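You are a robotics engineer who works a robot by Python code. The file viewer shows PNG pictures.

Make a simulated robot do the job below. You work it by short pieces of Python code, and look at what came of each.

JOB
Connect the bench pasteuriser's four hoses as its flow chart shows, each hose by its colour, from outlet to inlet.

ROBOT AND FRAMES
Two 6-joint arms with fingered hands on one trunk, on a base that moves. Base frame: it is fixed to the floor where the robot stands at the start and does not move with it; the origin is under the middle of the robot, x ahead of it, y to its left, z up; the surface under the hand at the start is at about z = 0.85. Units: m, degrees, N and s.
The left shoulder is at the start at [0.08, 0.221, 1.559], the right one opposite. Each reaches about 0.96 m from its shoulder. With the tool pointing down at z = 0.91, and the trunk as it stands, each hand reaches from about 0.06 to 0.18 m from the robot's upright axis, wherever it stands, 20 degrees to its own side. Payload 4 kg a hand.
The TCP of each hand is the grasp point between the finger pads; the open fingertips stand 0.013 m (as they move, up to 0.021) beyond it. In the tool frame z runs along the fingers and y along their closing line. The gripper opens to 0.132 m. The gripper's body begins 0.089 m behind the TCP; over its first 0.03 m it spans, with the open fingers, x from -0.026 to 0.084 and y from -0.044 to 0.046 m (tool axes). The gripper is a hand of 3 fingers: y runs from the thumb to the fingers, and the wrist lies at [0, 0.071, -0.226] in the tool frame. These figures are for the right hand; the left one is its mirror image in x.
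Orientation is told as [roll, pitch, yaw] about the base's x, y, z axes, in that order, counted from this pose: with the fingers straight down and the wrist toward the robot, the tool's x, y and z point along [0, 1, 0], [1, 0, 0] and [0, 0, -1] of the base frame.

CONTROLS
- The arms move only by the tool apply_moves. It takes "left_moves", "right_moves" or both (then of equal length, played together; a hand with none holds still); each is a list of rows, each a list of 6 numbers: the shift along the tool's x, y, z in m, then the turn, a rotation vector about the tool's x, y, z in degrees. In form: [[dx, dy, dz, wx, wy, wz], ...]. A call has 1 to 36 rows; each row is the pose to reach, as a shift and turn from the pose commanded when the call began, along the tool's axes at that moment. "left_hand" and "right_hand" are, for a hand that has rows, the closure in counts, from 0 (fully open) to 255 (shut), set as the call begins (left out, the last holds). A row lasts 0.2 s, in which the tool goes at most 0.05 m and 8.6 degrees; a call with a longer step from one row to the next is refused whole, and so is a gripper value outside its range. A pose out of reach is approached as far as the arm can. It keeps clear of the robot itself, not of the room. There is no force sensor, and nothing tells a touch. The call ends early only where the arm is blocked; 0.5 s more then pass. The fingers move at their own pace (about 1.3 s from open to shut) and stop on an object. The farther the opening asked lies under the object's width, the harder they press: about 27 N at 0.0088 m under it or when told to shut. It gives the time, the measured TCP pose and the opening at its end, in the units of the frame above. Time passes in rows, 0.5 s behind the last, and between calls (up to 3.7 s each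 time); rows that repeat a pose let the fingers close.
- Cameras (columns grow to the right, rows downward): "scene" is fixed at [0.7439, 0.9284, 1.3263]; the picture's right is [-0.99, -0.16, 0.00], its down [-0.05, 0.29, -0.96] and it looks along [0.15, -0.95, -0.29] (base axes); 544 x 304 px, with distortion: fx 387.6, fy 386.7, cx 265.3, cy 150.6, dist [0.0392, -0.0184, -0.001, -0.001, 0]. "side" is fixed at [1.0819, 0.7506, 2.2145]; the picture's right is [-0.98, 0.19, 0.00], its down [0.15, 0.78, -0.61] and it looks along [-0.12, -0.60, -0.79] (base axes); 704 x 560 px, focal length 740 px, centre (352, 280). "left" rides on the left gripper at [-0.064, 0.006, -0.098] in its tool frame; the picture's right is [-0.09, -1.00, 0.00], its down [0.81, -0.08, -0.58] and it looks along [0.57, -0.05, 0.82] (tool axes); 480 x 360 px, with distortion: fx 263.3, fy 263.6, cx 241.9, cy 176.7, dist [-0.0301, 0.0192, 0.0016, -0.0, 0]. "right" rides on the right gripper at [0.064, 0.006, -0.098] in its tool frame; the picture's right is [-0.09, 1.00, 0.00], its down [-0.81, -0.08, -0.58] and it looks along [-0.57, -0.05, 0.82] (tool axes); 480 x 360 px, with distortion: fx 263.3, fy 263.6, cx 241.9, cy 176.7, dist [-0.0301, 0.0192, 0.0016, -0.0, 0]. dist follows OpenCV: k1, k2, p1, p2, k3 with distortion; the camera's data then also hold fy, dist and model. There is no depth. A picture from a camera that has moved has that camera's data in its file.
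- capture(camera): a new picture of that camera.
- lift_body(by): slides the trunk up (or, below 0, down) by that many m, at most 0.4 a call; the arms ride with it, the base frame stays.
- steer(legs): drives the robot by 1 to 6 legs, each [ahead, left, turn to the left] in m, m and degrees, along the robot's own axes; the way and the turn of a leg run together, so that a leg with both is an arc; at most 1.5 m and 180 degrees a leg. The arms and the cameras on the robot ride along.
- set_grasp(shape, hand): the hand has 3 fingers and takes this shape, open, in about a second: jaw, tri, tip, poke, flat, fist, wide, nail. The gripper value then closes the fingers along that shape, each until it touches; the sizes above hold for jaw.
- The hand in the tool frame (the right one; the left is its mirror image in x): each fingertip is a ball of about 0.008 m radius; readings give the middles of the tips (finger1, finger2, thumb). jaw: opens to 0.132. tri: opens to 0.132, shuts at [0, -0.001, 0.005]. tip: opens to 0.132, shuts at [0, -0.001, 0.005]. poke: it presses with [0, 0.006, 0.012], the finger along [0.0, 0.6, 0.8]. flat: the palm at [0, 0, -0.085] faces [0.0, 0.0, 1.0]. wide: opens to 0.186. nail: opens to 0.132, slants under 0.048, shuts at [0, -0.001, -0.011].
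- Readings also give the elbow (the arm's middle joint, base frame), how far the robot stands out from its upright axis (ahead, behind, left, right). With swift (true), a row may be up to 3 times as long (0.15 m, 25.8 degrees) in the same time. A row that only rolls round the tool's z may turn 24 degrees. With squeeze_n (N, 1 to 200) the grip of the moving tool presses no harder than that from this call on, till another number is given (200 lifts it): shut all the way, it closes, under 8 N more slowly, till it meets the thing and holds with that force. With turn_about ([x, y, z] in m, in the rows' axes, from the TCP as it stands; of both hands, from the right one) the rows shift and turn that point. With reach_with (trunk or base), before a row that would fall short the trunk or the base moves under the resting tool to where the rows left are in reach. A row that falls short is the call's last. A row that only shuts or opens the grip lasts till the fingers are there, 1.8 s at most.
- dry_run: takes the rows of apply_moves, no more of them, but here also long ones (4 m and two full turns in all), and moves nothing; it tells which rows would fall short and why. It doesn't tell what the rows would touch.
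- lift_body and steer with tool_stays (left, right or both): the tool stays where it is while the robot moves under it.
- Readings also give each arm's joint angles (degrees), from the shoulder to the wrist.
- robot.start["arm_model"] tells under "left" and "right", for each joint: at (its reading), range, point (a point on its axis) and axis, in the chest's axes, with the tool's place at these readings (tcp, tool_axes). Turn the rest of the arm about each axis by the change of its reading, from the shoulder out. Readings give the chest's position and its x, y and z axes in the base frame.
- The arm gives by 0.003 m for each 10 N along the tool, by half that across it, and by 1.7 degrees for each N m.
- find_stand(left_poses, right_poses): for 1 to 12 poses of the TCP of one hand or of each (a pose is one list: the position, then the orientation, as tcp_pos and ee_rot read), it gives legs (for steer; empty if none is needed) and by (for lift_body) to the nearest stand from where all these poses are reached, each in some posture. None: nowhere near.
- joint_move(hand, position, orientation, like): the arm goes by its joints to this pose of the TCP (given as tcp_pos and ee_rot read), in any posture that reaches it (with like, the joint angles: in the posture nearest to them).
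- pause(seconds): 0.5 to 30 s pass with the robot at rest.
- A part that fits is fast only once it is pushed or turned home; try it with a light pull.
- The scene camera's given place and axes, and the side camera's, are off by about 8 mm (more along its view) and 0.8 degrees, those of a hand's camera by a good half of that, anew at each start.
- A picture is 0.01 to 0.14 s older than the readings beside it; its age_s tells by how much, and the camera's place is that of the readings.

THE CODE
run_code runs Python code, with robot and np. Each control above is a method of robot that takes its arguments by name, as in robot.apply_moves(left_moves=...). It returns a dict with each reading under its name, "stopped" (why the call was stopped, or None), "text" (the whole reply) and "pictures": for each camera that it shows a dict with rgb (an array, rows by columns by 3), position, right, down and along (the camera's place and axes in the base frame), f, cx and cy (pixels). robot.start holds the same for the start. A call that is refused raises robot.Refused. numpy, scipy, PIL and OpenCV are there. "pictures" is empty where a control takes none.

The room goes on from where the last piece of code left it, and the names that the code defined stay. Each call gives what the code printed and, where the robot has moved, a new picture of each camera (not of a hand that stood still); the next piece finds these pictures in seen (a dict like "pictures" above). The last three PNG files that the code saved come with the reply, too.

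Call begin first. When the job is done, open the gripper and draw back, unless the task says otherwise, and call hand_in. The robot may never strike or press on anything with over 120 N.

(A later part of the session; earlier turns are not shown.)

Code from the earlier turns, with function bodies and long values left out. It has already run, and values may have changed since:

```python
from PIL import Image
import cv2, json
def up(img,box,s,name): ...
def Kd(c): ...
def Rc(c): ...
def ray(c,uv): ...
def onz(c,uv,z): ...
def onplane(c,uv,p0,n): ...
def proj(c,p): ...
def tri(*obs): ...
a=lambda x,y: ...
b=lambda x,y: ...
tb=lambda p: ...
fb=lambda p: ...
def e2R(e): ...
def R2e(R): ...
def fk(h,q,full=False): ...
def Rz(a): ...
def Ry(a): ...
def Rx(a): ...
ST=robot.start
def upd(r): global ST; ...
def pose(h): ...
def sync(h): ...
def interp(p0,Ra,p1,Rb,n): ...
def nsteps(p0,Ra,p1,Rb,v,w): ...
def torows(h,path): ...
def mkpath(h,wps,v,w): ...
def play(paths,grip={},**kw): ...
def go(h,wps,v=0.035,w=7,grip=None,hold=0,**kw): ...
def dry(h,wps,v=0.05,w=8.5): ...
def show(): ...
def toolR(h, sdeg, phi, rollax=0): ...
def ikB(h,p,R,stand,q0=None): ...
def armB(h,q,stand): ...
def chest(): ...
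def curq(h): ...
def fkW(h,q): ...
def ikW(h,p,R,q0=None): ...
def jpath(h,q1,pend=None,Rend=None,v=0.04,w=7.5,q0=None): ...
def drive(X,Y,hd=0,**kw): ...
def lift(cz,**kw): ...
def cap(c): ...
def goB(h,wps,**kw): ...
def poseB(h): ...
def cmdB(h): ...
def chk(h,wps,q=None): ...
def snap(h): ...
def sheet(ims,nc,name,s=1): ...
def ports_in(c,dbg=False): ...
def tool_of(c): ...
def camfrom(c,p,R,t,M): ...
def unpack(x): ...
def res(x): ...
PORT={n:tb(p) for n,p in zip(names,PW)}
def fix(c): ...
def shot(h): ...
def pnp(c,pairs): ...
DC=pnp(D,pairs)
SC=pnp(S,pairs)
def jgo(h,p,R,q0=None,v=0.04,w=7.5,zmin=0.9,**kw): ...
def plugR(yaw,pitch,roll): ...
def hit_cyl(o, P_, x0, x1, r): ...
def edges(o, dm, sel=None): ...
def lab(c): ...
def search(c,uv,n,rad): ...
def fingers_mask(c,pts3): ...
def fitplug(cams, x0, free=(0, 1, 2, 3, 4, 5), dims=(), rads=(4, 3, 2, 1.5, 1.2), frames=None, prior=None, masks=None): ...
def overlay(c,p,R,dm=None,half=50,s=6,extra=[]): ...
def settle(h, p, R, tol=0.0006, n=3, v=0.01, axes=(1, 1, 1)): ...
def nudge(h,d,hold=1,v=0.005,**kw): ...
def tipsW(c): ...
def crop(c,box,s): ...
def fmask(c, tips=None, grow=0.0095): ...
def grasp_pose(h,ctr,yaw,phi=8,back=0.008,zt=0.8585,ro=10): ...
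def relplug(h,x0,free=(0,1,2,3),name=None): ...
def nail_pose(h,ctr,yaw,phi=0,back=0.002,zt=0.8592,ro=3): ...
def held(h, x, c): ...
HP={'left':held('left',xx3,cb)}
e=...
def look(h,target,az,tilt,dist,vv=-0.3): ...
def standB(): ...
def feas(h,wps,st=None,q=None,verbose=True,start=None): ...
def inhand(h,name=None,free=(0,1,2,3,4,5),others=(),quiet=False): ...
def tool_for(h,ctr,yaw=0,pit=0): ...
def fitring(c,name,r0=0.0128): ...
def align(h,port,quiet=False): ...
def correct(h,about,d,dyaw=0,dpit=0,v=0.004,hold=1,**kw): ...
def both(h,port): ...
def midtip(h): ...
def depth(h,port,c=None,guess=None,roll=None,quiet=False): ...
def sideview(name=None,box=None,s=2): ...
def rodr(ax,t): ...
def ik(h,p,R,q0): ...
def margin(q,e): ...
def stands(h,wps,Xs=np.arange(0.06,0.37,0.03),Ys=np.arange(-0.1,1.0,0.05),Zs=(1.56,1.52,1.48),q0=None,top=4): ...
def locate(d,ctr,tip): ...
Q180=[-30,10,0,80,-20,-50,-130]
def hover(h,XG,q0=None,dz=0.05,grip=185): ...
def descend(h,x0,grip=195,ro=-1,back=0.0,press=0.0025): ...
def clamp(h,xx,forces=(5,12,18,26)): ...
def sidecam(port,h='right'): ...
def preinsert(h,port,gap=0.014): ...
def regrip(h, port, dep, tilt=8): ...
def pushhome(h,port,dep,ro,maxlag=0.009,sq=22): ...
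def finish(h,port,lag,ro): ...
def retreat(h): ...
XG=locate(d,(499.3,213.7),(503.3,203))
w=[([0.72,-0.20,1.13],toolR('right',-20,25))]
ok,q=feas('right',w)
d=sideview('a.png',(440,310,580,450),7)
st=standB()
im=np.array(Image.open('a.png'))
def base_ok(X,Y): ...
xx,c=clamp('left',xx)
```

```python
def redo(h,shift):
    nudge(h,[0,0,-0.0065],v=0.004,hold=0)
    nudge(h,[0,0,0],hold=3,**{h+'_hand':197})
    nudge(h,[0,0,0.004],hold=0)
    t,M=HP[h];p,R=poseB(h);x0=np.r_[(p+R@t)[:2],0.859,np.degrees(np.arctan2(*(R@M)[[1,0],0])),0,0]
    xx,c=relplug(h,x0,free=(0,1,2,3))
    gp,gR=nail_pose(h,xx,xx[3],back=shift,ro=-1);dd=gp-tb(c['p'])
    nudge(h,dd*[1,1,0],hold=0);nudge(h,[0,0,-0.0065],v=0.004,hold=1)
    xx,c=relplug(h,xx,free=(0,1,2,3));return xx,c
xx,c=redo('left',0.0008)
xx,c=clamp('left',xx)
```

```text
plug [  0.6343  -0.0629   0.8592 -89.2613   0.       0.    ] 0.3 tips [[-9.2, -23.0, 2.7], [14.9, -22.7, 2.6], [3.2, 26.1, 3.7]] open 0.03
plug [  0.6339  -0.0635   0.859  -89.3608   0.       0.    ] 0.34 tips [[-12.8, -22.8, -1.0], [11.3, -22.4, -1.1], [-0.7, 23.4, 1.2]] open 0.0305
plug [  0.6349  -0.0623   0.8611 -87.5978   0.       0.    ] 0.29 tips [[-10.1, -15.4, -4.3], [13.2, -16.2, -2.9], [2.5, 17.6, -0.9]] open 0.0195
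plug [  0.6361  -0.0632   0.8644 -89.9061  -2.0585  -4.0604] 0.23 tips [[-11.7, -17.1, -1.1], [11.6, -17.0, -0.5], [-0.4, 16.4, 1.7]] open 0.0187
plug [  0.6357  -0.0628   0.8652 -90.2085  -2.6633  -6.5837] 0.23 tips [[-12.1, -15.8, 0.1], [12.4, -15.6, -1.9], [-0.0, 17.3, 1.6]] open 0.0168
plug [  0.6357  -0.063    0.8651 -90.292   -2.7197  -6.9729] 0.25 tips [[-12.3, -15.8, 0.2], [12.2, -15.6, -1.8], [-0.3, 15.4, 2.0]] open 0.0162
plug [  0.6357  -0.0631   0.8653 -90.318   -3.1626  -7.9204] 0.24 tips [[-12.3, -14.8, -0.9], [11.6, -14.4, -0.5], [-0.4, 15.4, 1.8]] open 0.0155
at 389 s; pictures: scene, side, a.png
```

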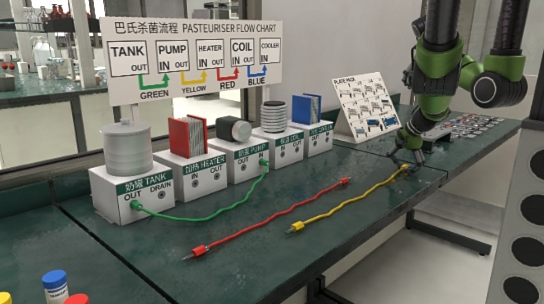

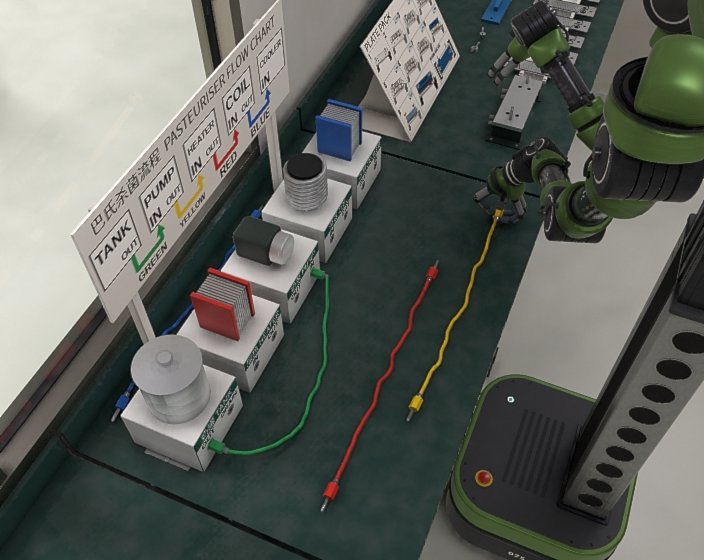

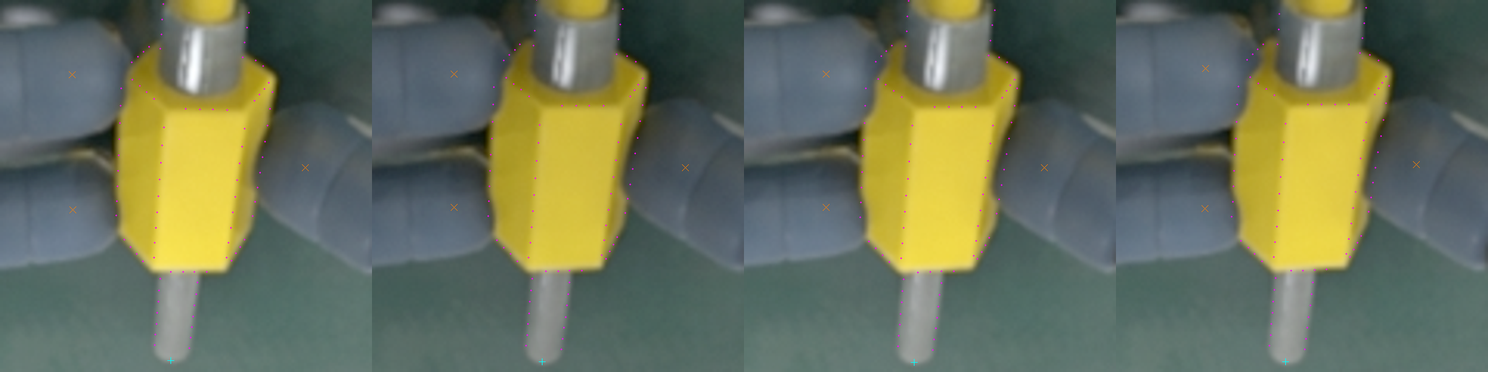

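```python
W=[([0.645,-0.05,0.92],toolR('left',-85,0)),([0.74,0.02,0.98],toolR('left',-55,0)),([0.82,0.15,0.98],toolR('left',-25,0)),([0.85,0.30,0.96],toolR('left',-5,0)),([0.86,0.385,0.94],toolR('left',0,0))]
ok,q=feas('left',W)
```

```text
left [0.32 0.2  0.05 1.55] [ 0.645 -0.05   0.92 ] [-70.  21.   0.  64. -39. -77. -99.] 0.0 True
left [0.32 0.2  0.05 1.55] [0.74 0.02 0.98] [-57.  23.   0.  71. -40. -95. -91.] 0.0 True
left [0.32 0.2  0.05 1.55] [0.82 0.15 0.98] [ -41.   21.    0.   74.  -39. -104.  -81.] 0.0 True
left [0.32 0.2  0.05 1.55] [0.85 0.3  0.96] [ -23.   16.    0.   78.  -39. -105.  -78.] 0.0 True
left [0.32 0.2  0.05 1.55] [0.86  0.385 0.94 ] [ -13.   15.    0.   77.  -39. -100.  -81.] 0.0 True
at 389 s; pictures: none, as the robot has not moved
```

```python
goB('left',W,v=0.018,w=4)
xx,c=inhand('left')
```

```text
plug [  0.8623   0.3881   0.9516  -0.8754  -2.1198 -10.9343] 0.23 tips [[-12.7, -15.0, 1.2], [11.0, -14.5, 1.4], [-0.9, 15.7, 2.9]] open 0.0154
at 397 s; pictures: scene, left, side
```

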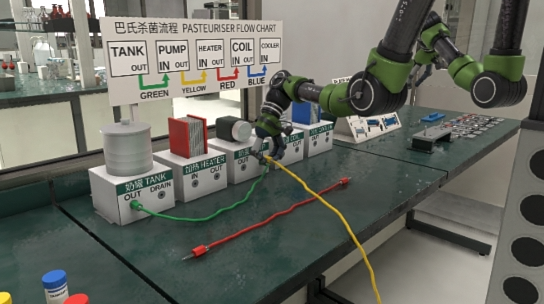

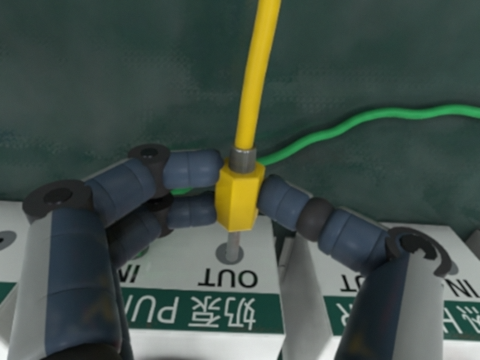

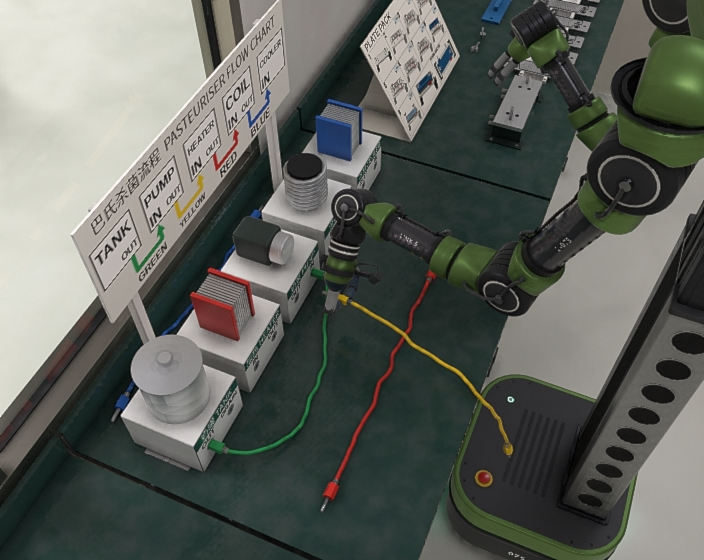

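```python
lift(1.51,tool_stays='left')
xx,c=inhand('left')
p,R=tool_for('left',PORT['P_out']-[0.044+0.03,0,-0.02],0,0)
goB('left',[(p,R)],v=0.01)
def preinsert(h,port,gap=0.014):
    p,R=tool_for(h,PORT[port]-[0.044+gap,0,0],0,-1.0)
    w=[(p-[0.008,0,-0.012],R),(p,R)]
    ok,q=feas(h,w+[(p+[0.04,0,0],R)],verbose=False);assert ok,q
    goB(h,w,v=0.01,w=4,hold=1)
    ov=[]
    for k,g in enumerate((0.007,0.005,0.005)):
        xx,c,pw,tip=align(h,port);ov.append(c['ov']);e=pw-tip
        if k>0 and max(abs(e[1]),abs(e[2]))<0.0007 and abs(xx[3])<1.5 and abs(xx[4]+1)<2.5: break
        if k==2: break
        correct(h,tip,[e[0]-g,e[1],e[2]],-xx[3],-0.6*(xx[4]+1))
    sheet(ov,3,'a.png',0.68);print(R2e(poseB(h)[1]));return xx,c,pw,tip
xx,c,pw,tip=preinsert('left','P_out')
```

```text
plug [  0.8609   0.3881   0.9526  -1.0445  -0.6332 -12.4083] 0.23 tips [[-11.6, -15.0, -0.3], [12.1, -14.5, 0.6], [-0.8, 15.0, 1.1]] open 0.0155
plug [  0.9111   0.3879   0.9003  -0.3295  -2.4748 -12.425 ] 0.19 tips [[-11.8, -15.0, -0.5], [11.9, -14.3, -0.5], [-1.1, 15.1, 0.5]] open 0.0156
P_out [ 0.   0.1 -0.5] tip-port mm [-14.7  -0.6   2.8] yaw,pitch [-0.3 -2.5]
plug [  0.9181   0.3891   0.8986   0.2896  -2.0062 -12.4507] 0.23 tips [[-11.6, -15.1, -0.7], [12.1, -14.4, -0.6], [-0.8, 15.0, 0.1]] open 0.0155
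P_out [ 0.   0.3 -1.2] tip-port mm [-7.7  0.9  1.5] yaw,pitch [ 0.3 -2. ]
plug [  0.9206   0.3889   0.8977  -0.3093  -1.3758 -12.2069] 0.26 tips [[-11.5, -15.0, -0.9], [12.2, -14.4, -0.8], [-0.5, 15.6, 1.4]] open 0.0156
P_out [ 0.   0.6 -0.7] tip-port mm [-5.2 -0.  -0.4] yaw,pitch [-0.3 -1.4]
[ -0.9     -0.3    -89.2548]
at 410 s; pictures: scene, right, left, side, a.png
```

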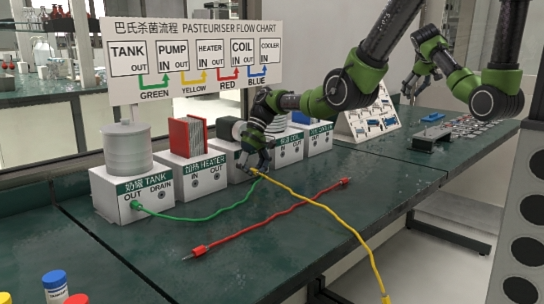

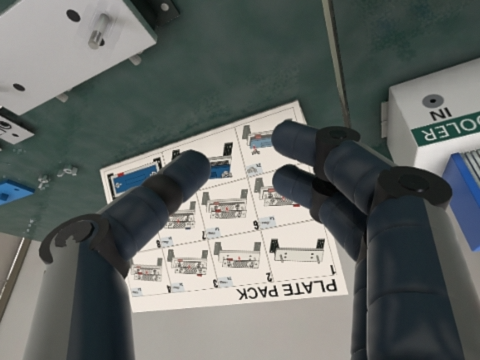

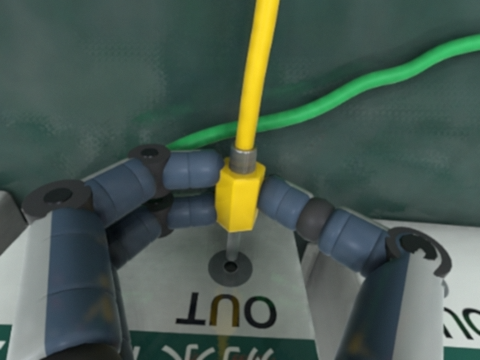

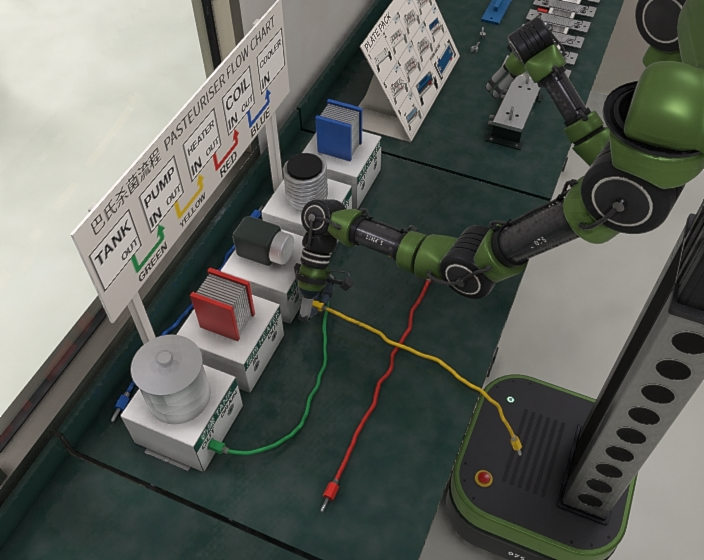

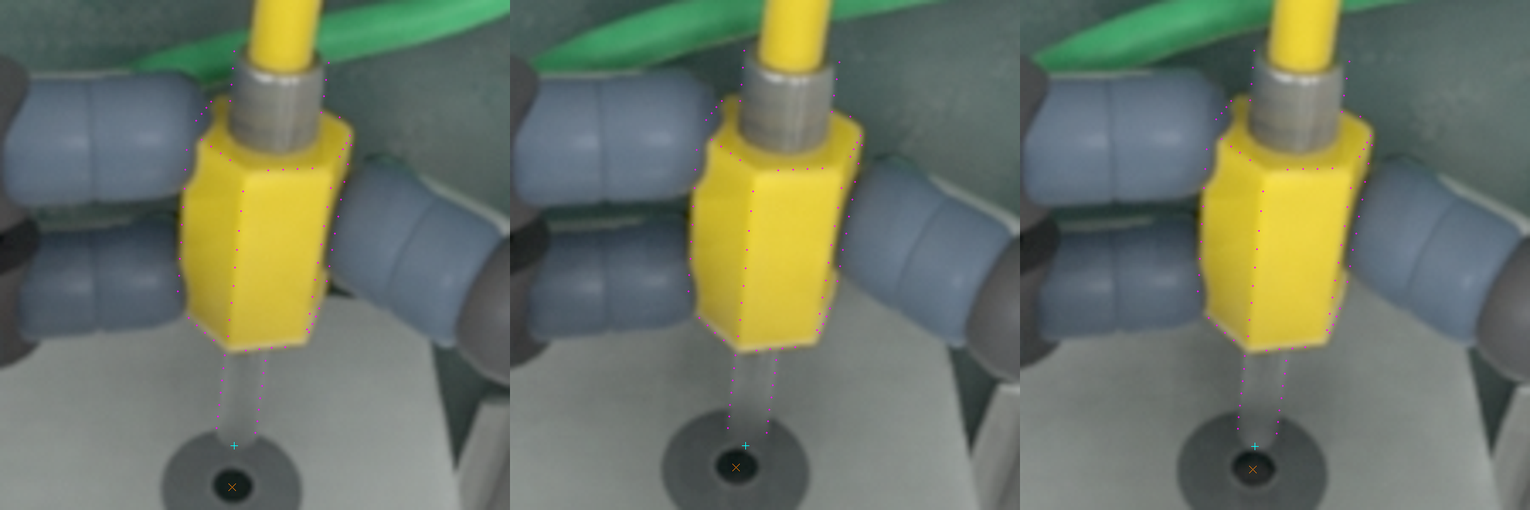

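```python
def pushin(h,port,tip,pw,ro,steps=(0.008,0.013,0.017)):
    c=shot(h);off0=tb(c['p'])-cmdB(h)[0];x0=tb(c['p'])[0];d0=(tip-pw)[0];cur=d0;ov=[]
    for tg in steps:
        nudge(h,[tg-cur,0,0],v=0.003,hold=1);cur=tg
        c=shot(h);c['tips']=ST[h+'_fingertips'];est=d0+tb(c['p'])[0]-x0
        dep,xx,c=depth(h,port,c,guess=(est,est-.003),roll=(ro,),quiet=True);ro=xx[5];ov.append(c['ov'])
        lag=-(tb(c['p'])-cmdB(h)[0]-off0)
        print('depth',round(dep,1),'by hand',round(est*1000,1),'lag',(lag*1000).round(1),'open',ST[h+'_opening'],'yaw,roll',xx[[3,5]].round(1))
        if lag[0]>0.004 or dep<est*1000-3.5: print('resistance');break
    sheet(ov,3,'a.png',0.68);return dep,xx,lag
dep,xx,lag=pushin('left','P_out',tip,pw,xx[5])
```

```text
depth 7.1 by hand 9.0 lag [-1.   1.1  0.3] open 0.0154 yaw,roll [  0.5 -13.2]
depth 9.3 by hand 10.1 lag [2.9 1.2 0.9] open 0.0154 yaw,roll [  0.7 -13.1]
depth 9.9 by hand 11.9 lag [5.1 0.7 1.1] open 0.0155 yaw,roll [  0.5 -13.8]
resistance
at 416 s; pictures: scene, left, side, a.png
```

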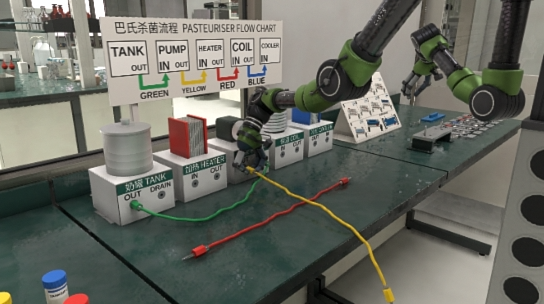

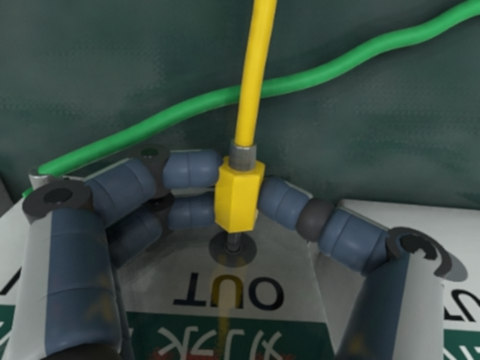

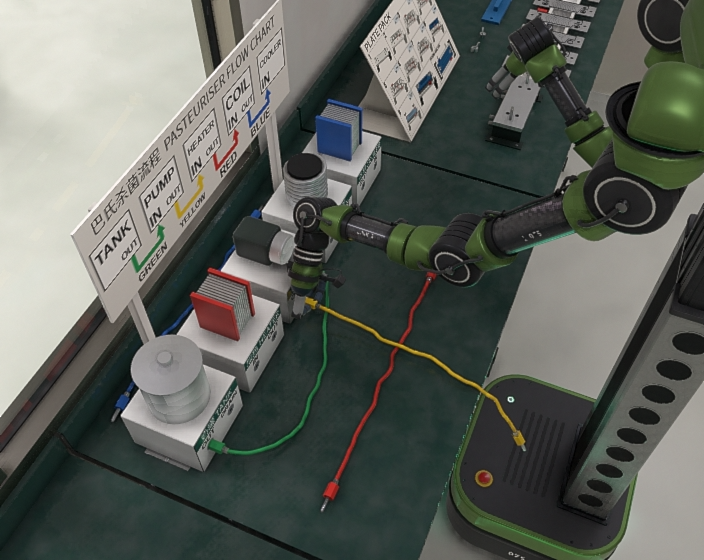

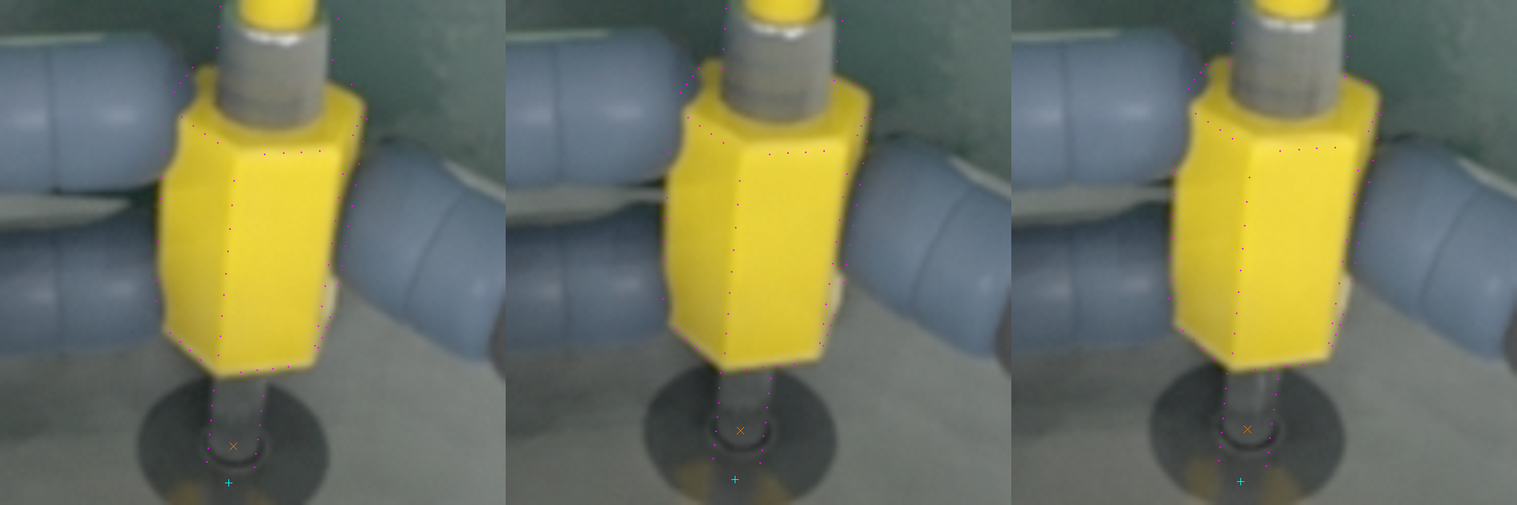

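```python
nudge('left',[-0.0045,0,0],v=0.003,hold=1)
d=sideview('a.png',(240,200,360,330),7);up(cap('scene')['rgb'],(205,95,305,195),9,'b.png')
print(R2e(poseB('left')[1]),poseB('left')[0])
print('pump head',tb(tri((DC,e(632,505)),(SC,a(785,590)))[0]))
```

```text
[ -1.      -0.3    -88.7548] [0.9378 0.388  0.8858]
Traceback (most recent call last):
  File "code76", line 5, in <module>
    print('pump head',tb(tri((DC,e(632,505)),(SC,a(785,590)))[0]))
                                 ~^^^^^^^^^
TypeError: 'numpy.float64' object is not callable
at 416 s; pictures: scene, side, a.png, b.png
```

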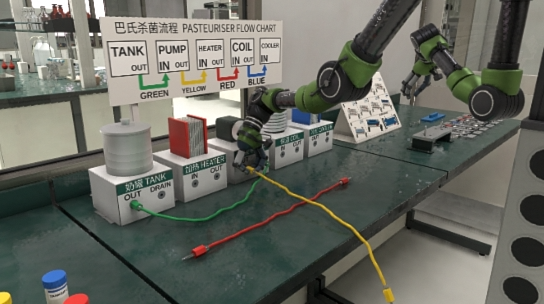

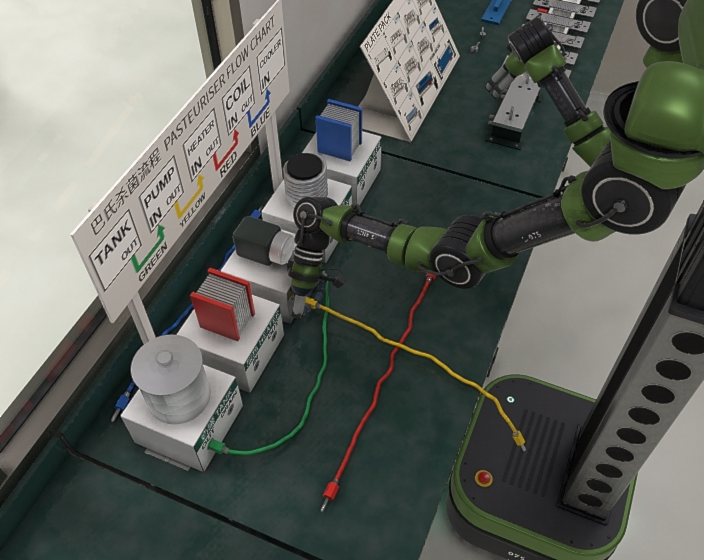

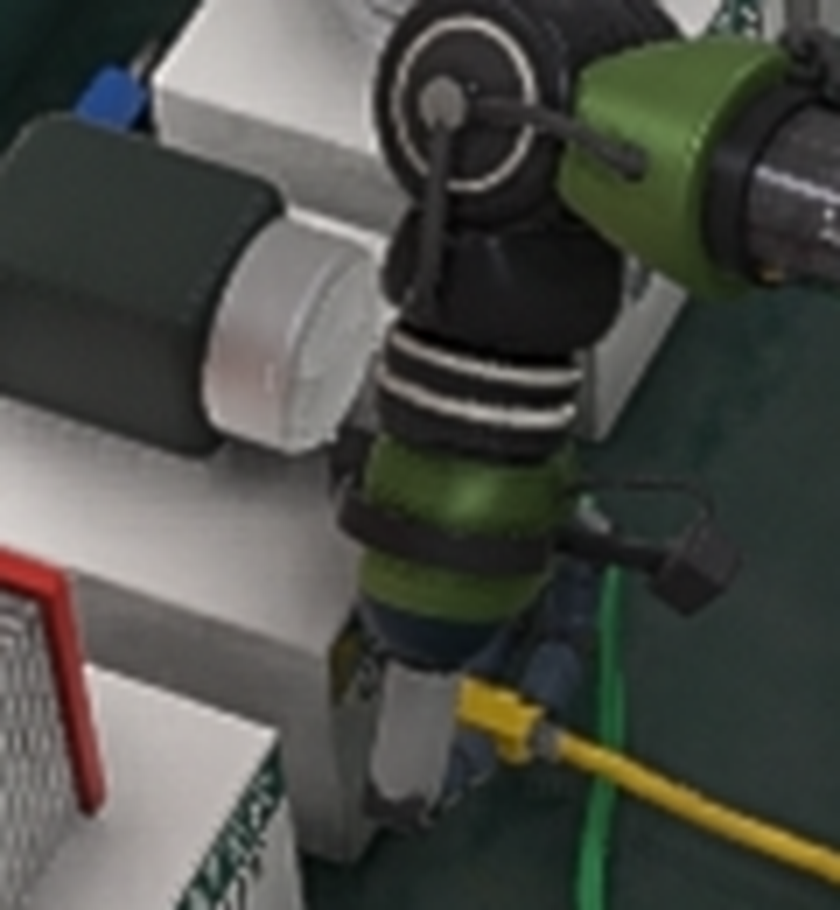

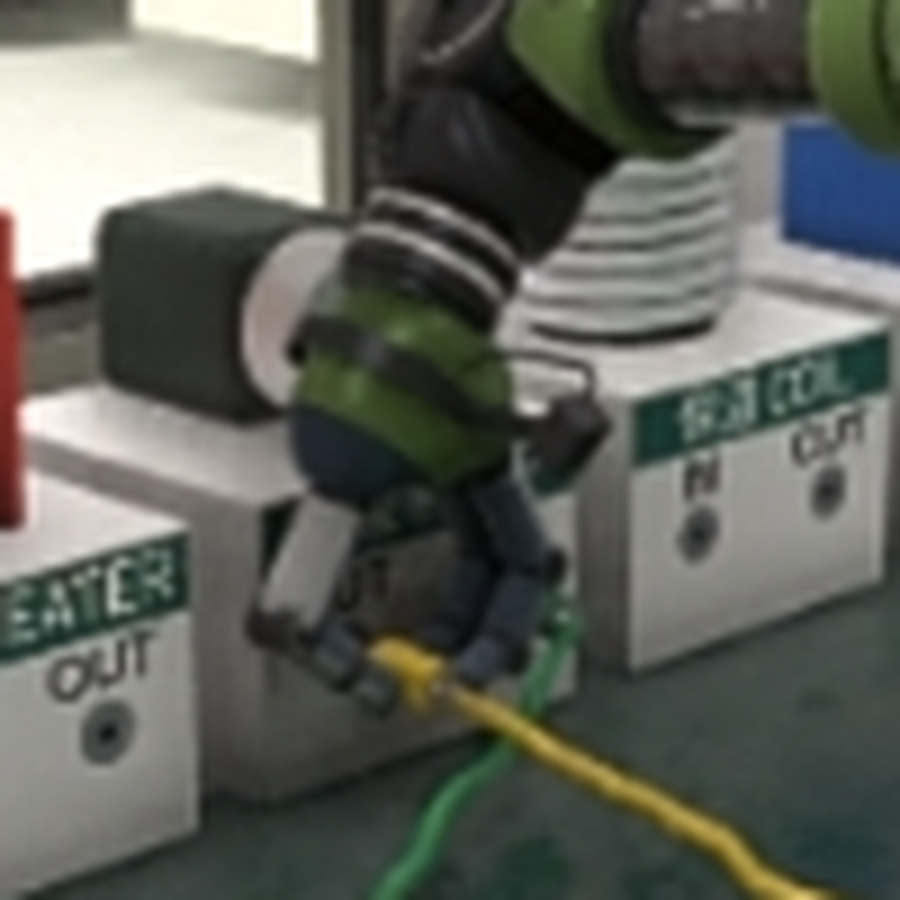

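```python
nudge('left',[0,0,0],left_hand=255,squeeze_n=14,hold=2)
correct('left',midtip('left')+[0.008,0,0],[0,0,0],-2.5,-6,hold=1)
dep,xx,c=depth('left','P_out',guess=(0.008,0.011),roll=(-14,))
dep,xx,lag=pushin('left','P_out',np.array([dep/1000,0,0]),np.zeros(3),xx[5],steps=(0.014,0.017))
print(R2e(poseB('left')[1]))
```

```text
P_out depth mm 9.9 yaw,roll [ -0.4 -16.2] score 3.57
depth 9.7 by hand 10.8 lag [ 3.2 -0.8 -0.4] open 0.0157 yaw,roll [ -0.5 -16.4]
depth 10.1 by hand 14.2 lag [ 2.8 -1.   1.2] open 0.0156 yaw,roll [ -0.3 -18.2]
resistance
[  4.9     -0.3    -91.3548]
at 422 s; pictures: scene, left, side, a.png
```

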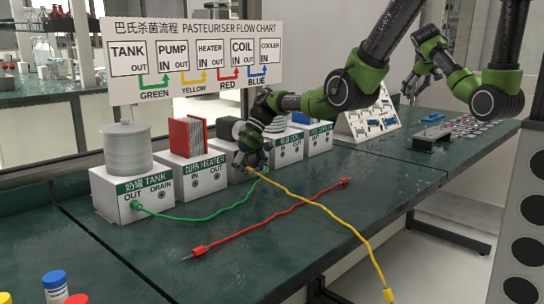

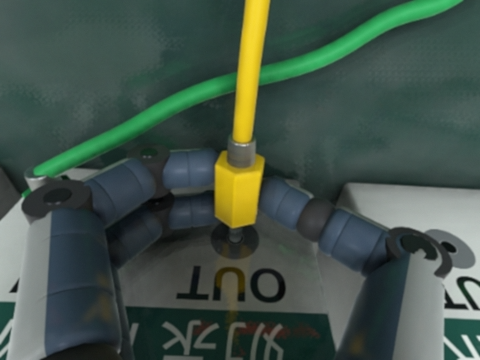

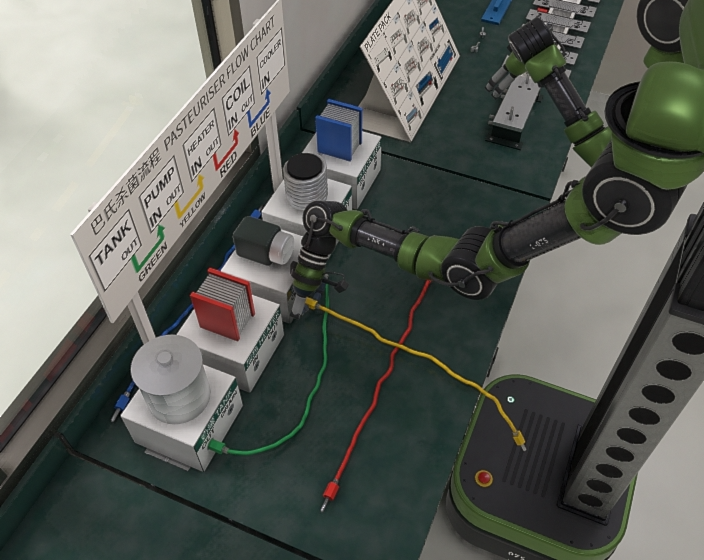

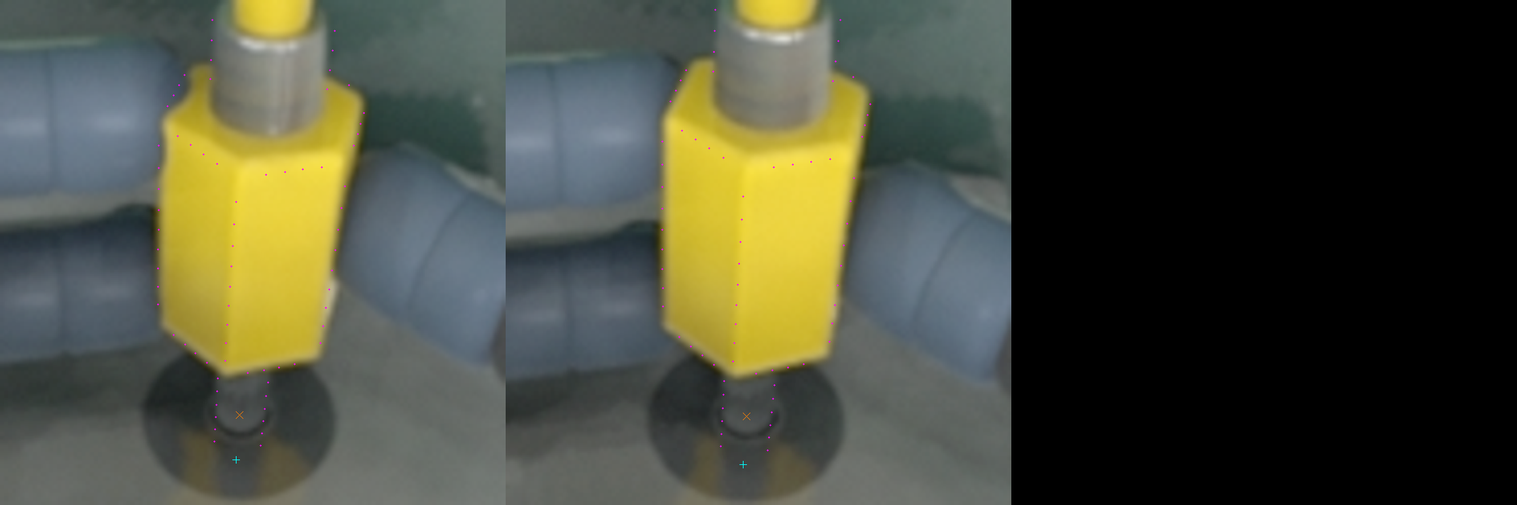

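```python
nudge('left',[-0.003,0,0],hold=0)
nudge('left',[0,0,0],left_hand=255,squeeze_n=1.5,hold=6);ov=[]
dep,xx,c=depth('left','P_out',guess=(0.008,0.011),roll=(-17,));ov.append(c['ov']);print(ST['left_opening'])
nudge('left',[-0.003,0,0],v=0.002,hold=2)
dep,xx,c=depth('left','P_out',guess=(0.006,0.009,0.011),roll=(-17,));ov.append(c['ov']);print(ST['left_opening'],midtip('left')-xx[:3])
sheet(ov,2,'a.png',0.8)
```

```text
P_out depth mm 10.9 yaw,roll [ -0.4 -22.6] score 3.8
0.0151
P_out depth mm 9.9 yaw,roll [  0.5 -25.3] score 4.17
0.0151 [ 0.0054 -0.0004 -0.0046]
at 426 s; pictures: scene, side, a.png
```

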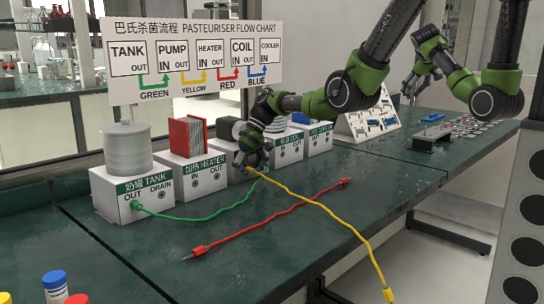

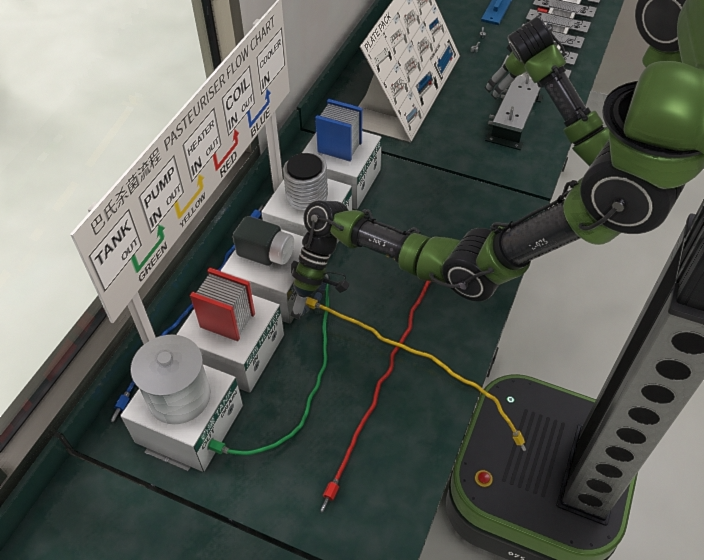

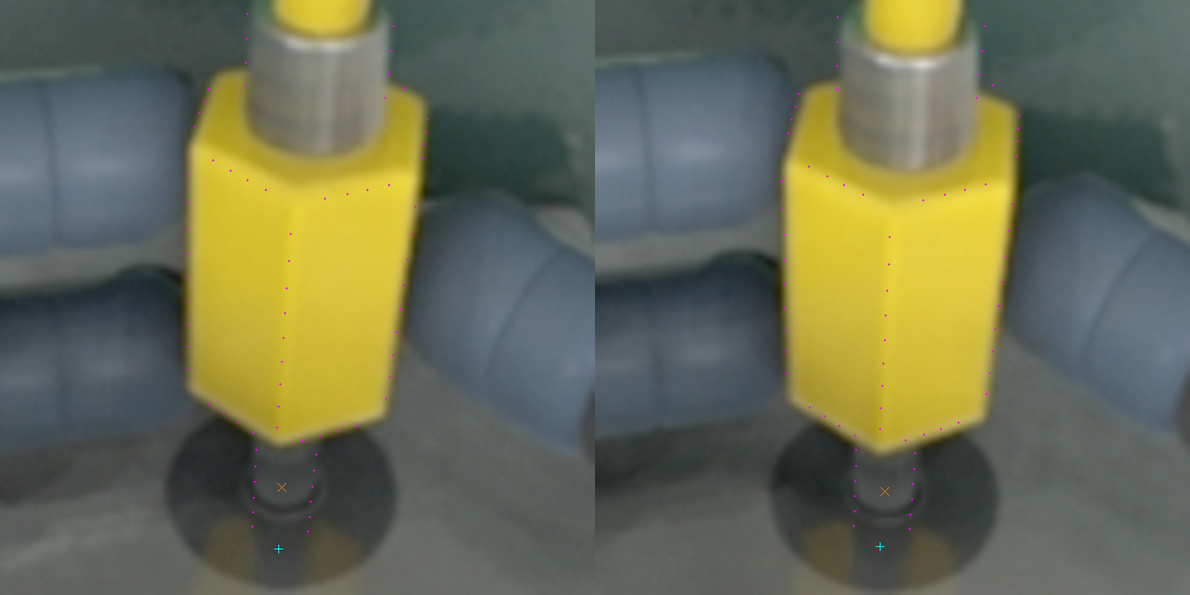

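```python
dep,xx,c=regrip('left','P_out',dep)
Image.fromarray(c['ov']).save('b.png')
```

```text
P_out depth mm 11.1 yaw,roll [ -0.3 -11.7] score 4.54
P_out depth mm 10.7 yaw,roll [ -0.6 -25.4] score 3.57
mid rel plug [-11.1   0.5  -0.1]
at 430 s; pictures: scene, left, side, b.png
```

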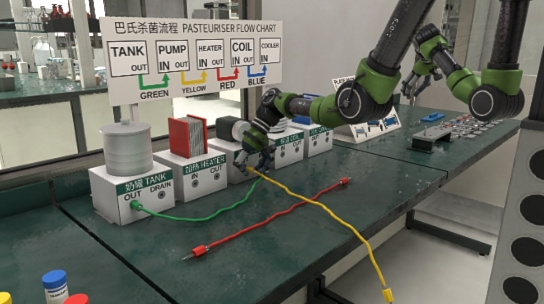

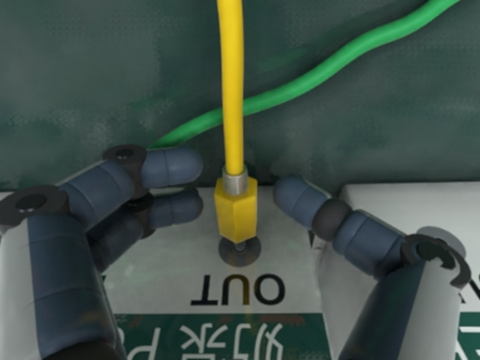

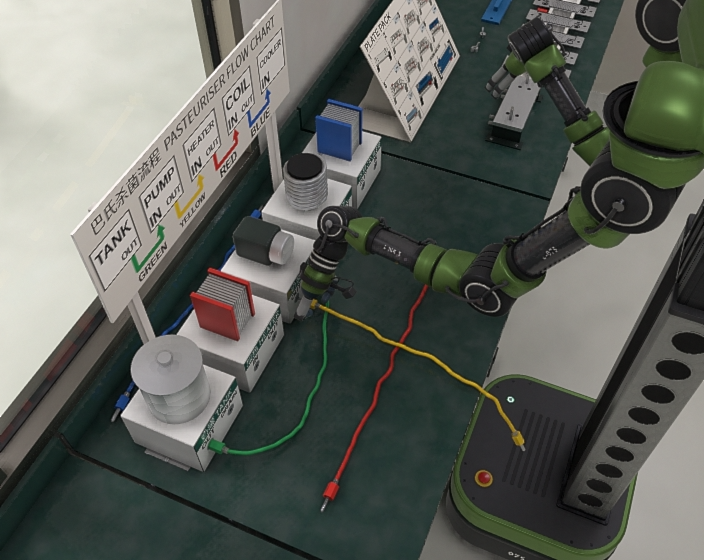

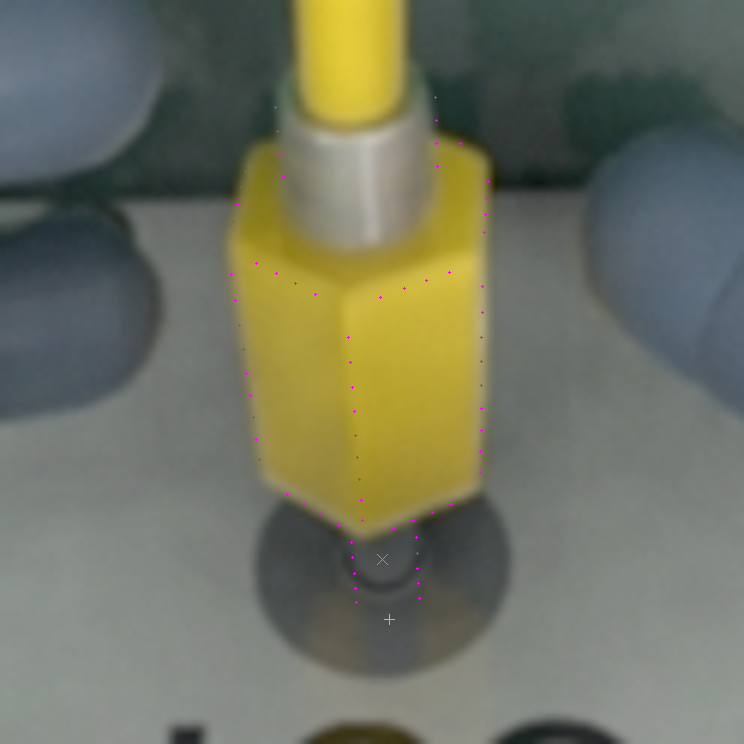

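```python
def pushhome(h,port,dep,ro,maxlag=0.0075,sq=24,level=2):
    nudge(h,[0,0,0],squeeze_n=sq,hold=6,**{h+'_hand':255})
    if level: correct(h,PORT[port],[0,0,0],0,level,hold=0)
    c=shot(h);x0=tb(c['p'])[0];off0=tb(c['p'])-cmdB(h)[0];d0=dep;done=0;ov=[]
    for k in range(12):
        st=min(0.005,max(0.002,(30-dep)/1000*0.7))
        nudge(h,[st,0,0],v=0.003,hold=1);c=shot(h);c['tips']=ST[h+'_fingertips']
        est=d0/1000+tb(c['p'])[0]-x0
        dn,xx,c=depth(h,port,c,guess=(min(est,.03),min(est,.03)-.0025),roll=(ro,ro-6),quiet=True);ro=xx[5];ov.append(c['ov'])
        lag=-(tb(c['p'])-cmdB(h)[0]-off0)
        print('depth',round(dn,1),'by hand',round(est*1000,1),'lag',(lag*1000).round(1),'open',ST[h+'_opening'],'yaw,roll',xx[[3,5]].round(1))
        done=done+1 if (dn>28.3 and abs(dn-dep)<0.6) or dn>29.5 else 0;dep=dn
        if done>=2 or lag[0]>maxlag: break
    sheet(ov[-3:],3,'a.png',0.68);return dep,xx,lag
dep,xx,lag=pushhome('left','P_out',dep,xx[5])
```

```text
depth 16.6 by hand 15.3 lag [ 0.4 -1.7  1.3] open 0.0112 yaw,roll [  0.5 -24.9]
depth 18.8 by hand 17.7 lag [ 3.  -1.6  1.8] open 0.0112 yaw,roll [  0.4 -24.8]
depth 22.8 by hand 21.8 lag [ 3.9 -1.9  1.9] open 0.0113 yaw,roll [  0.7 -25. ]
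depth 27.6 by hand 26.8 lag [ 3.9 -1.6  2.6] open 0.0113 yaw,roll [  0.4 -25.1]
depth 29.5 by hand 29.3 lag [ 3.4 -1.9  1.6] open 0.0113 yaw,roll [  0.6 -25. ]
depth 30.5 by hand 30.7 lag [ 4. -3.  2.] open 0.0113 yaw,roll [  0.2 -25.2]
depth 30.3 by hand 31.1 lag [ 5.6 -2.8  2.5] open 0.0113 yaw,roll [  0.3 -25.6]
at 443 s; pictures: scene, left, side, a.png
```

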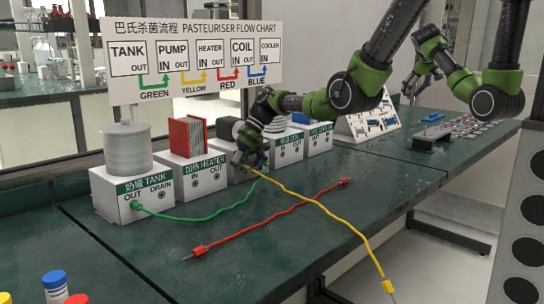

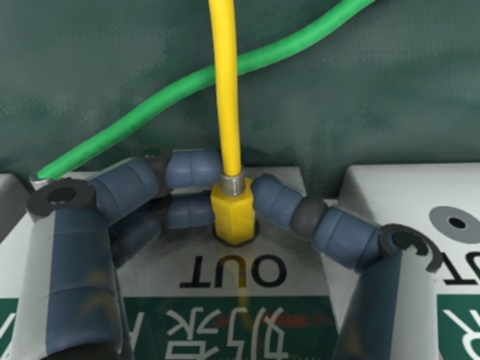

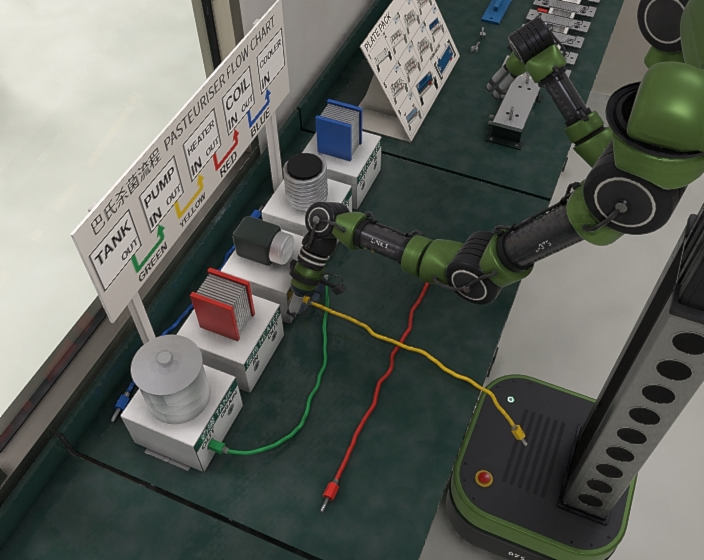

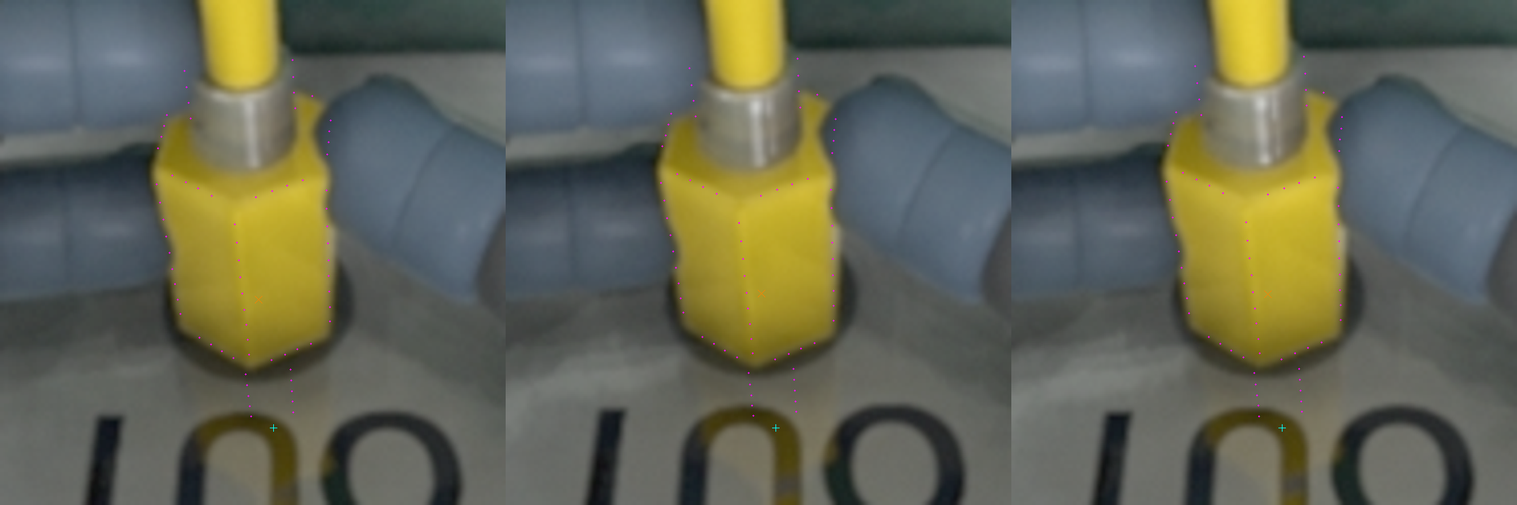

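```python
finish('left','P_out',lag*[1,.5,.5],xx[5])
def retreat(h):
    nudge(h,[0,0,0],hold=2,**{h+'_hand':185})
    pc,Rc_=cmdB(h)
    goB(h,[(pc+[-0.006,0,0.004],Rc_),(pc+[-0.02,0,0.045],Rc_)],v=0.012)
    w=[([0.86,pc[1],1.0],toolR(h,0,25))]
    goB(h,w,v=0.03)
retreat('left')
drive(0.12,0.20,0);show()
d=sideview('b.png',(280,250,600,520),3.5)
```

```text
P_out depth mm 29.8 yaw,roll [ -1.4 -24.5] score 4.08
P_out depth mm 29.8 yaw,roll [ -0.6 -24.6] score 4.04
hand went back 3.1
left B [0.6599 0.3879 1.0017] rot [ 24.7  -0.3 -90.1] open 0.0366 q [-15.0, 0.7, 0.0, 107.3, -44.7, -94.6, -74.9]
right B [ 0.5222 -0.2527  1.092 ] rot [-24.9   0.   69.9] open 0.0277 q [26.4, -8.0, 0.0, 132.4, -37.2, -93.9, -100.3]
robot B [0.1186 0.1963] -0.05483179450745723 chest z 1.5119 t 457.4
at 457 s; pictures: scene, right, left, side, a.png, b.png
```

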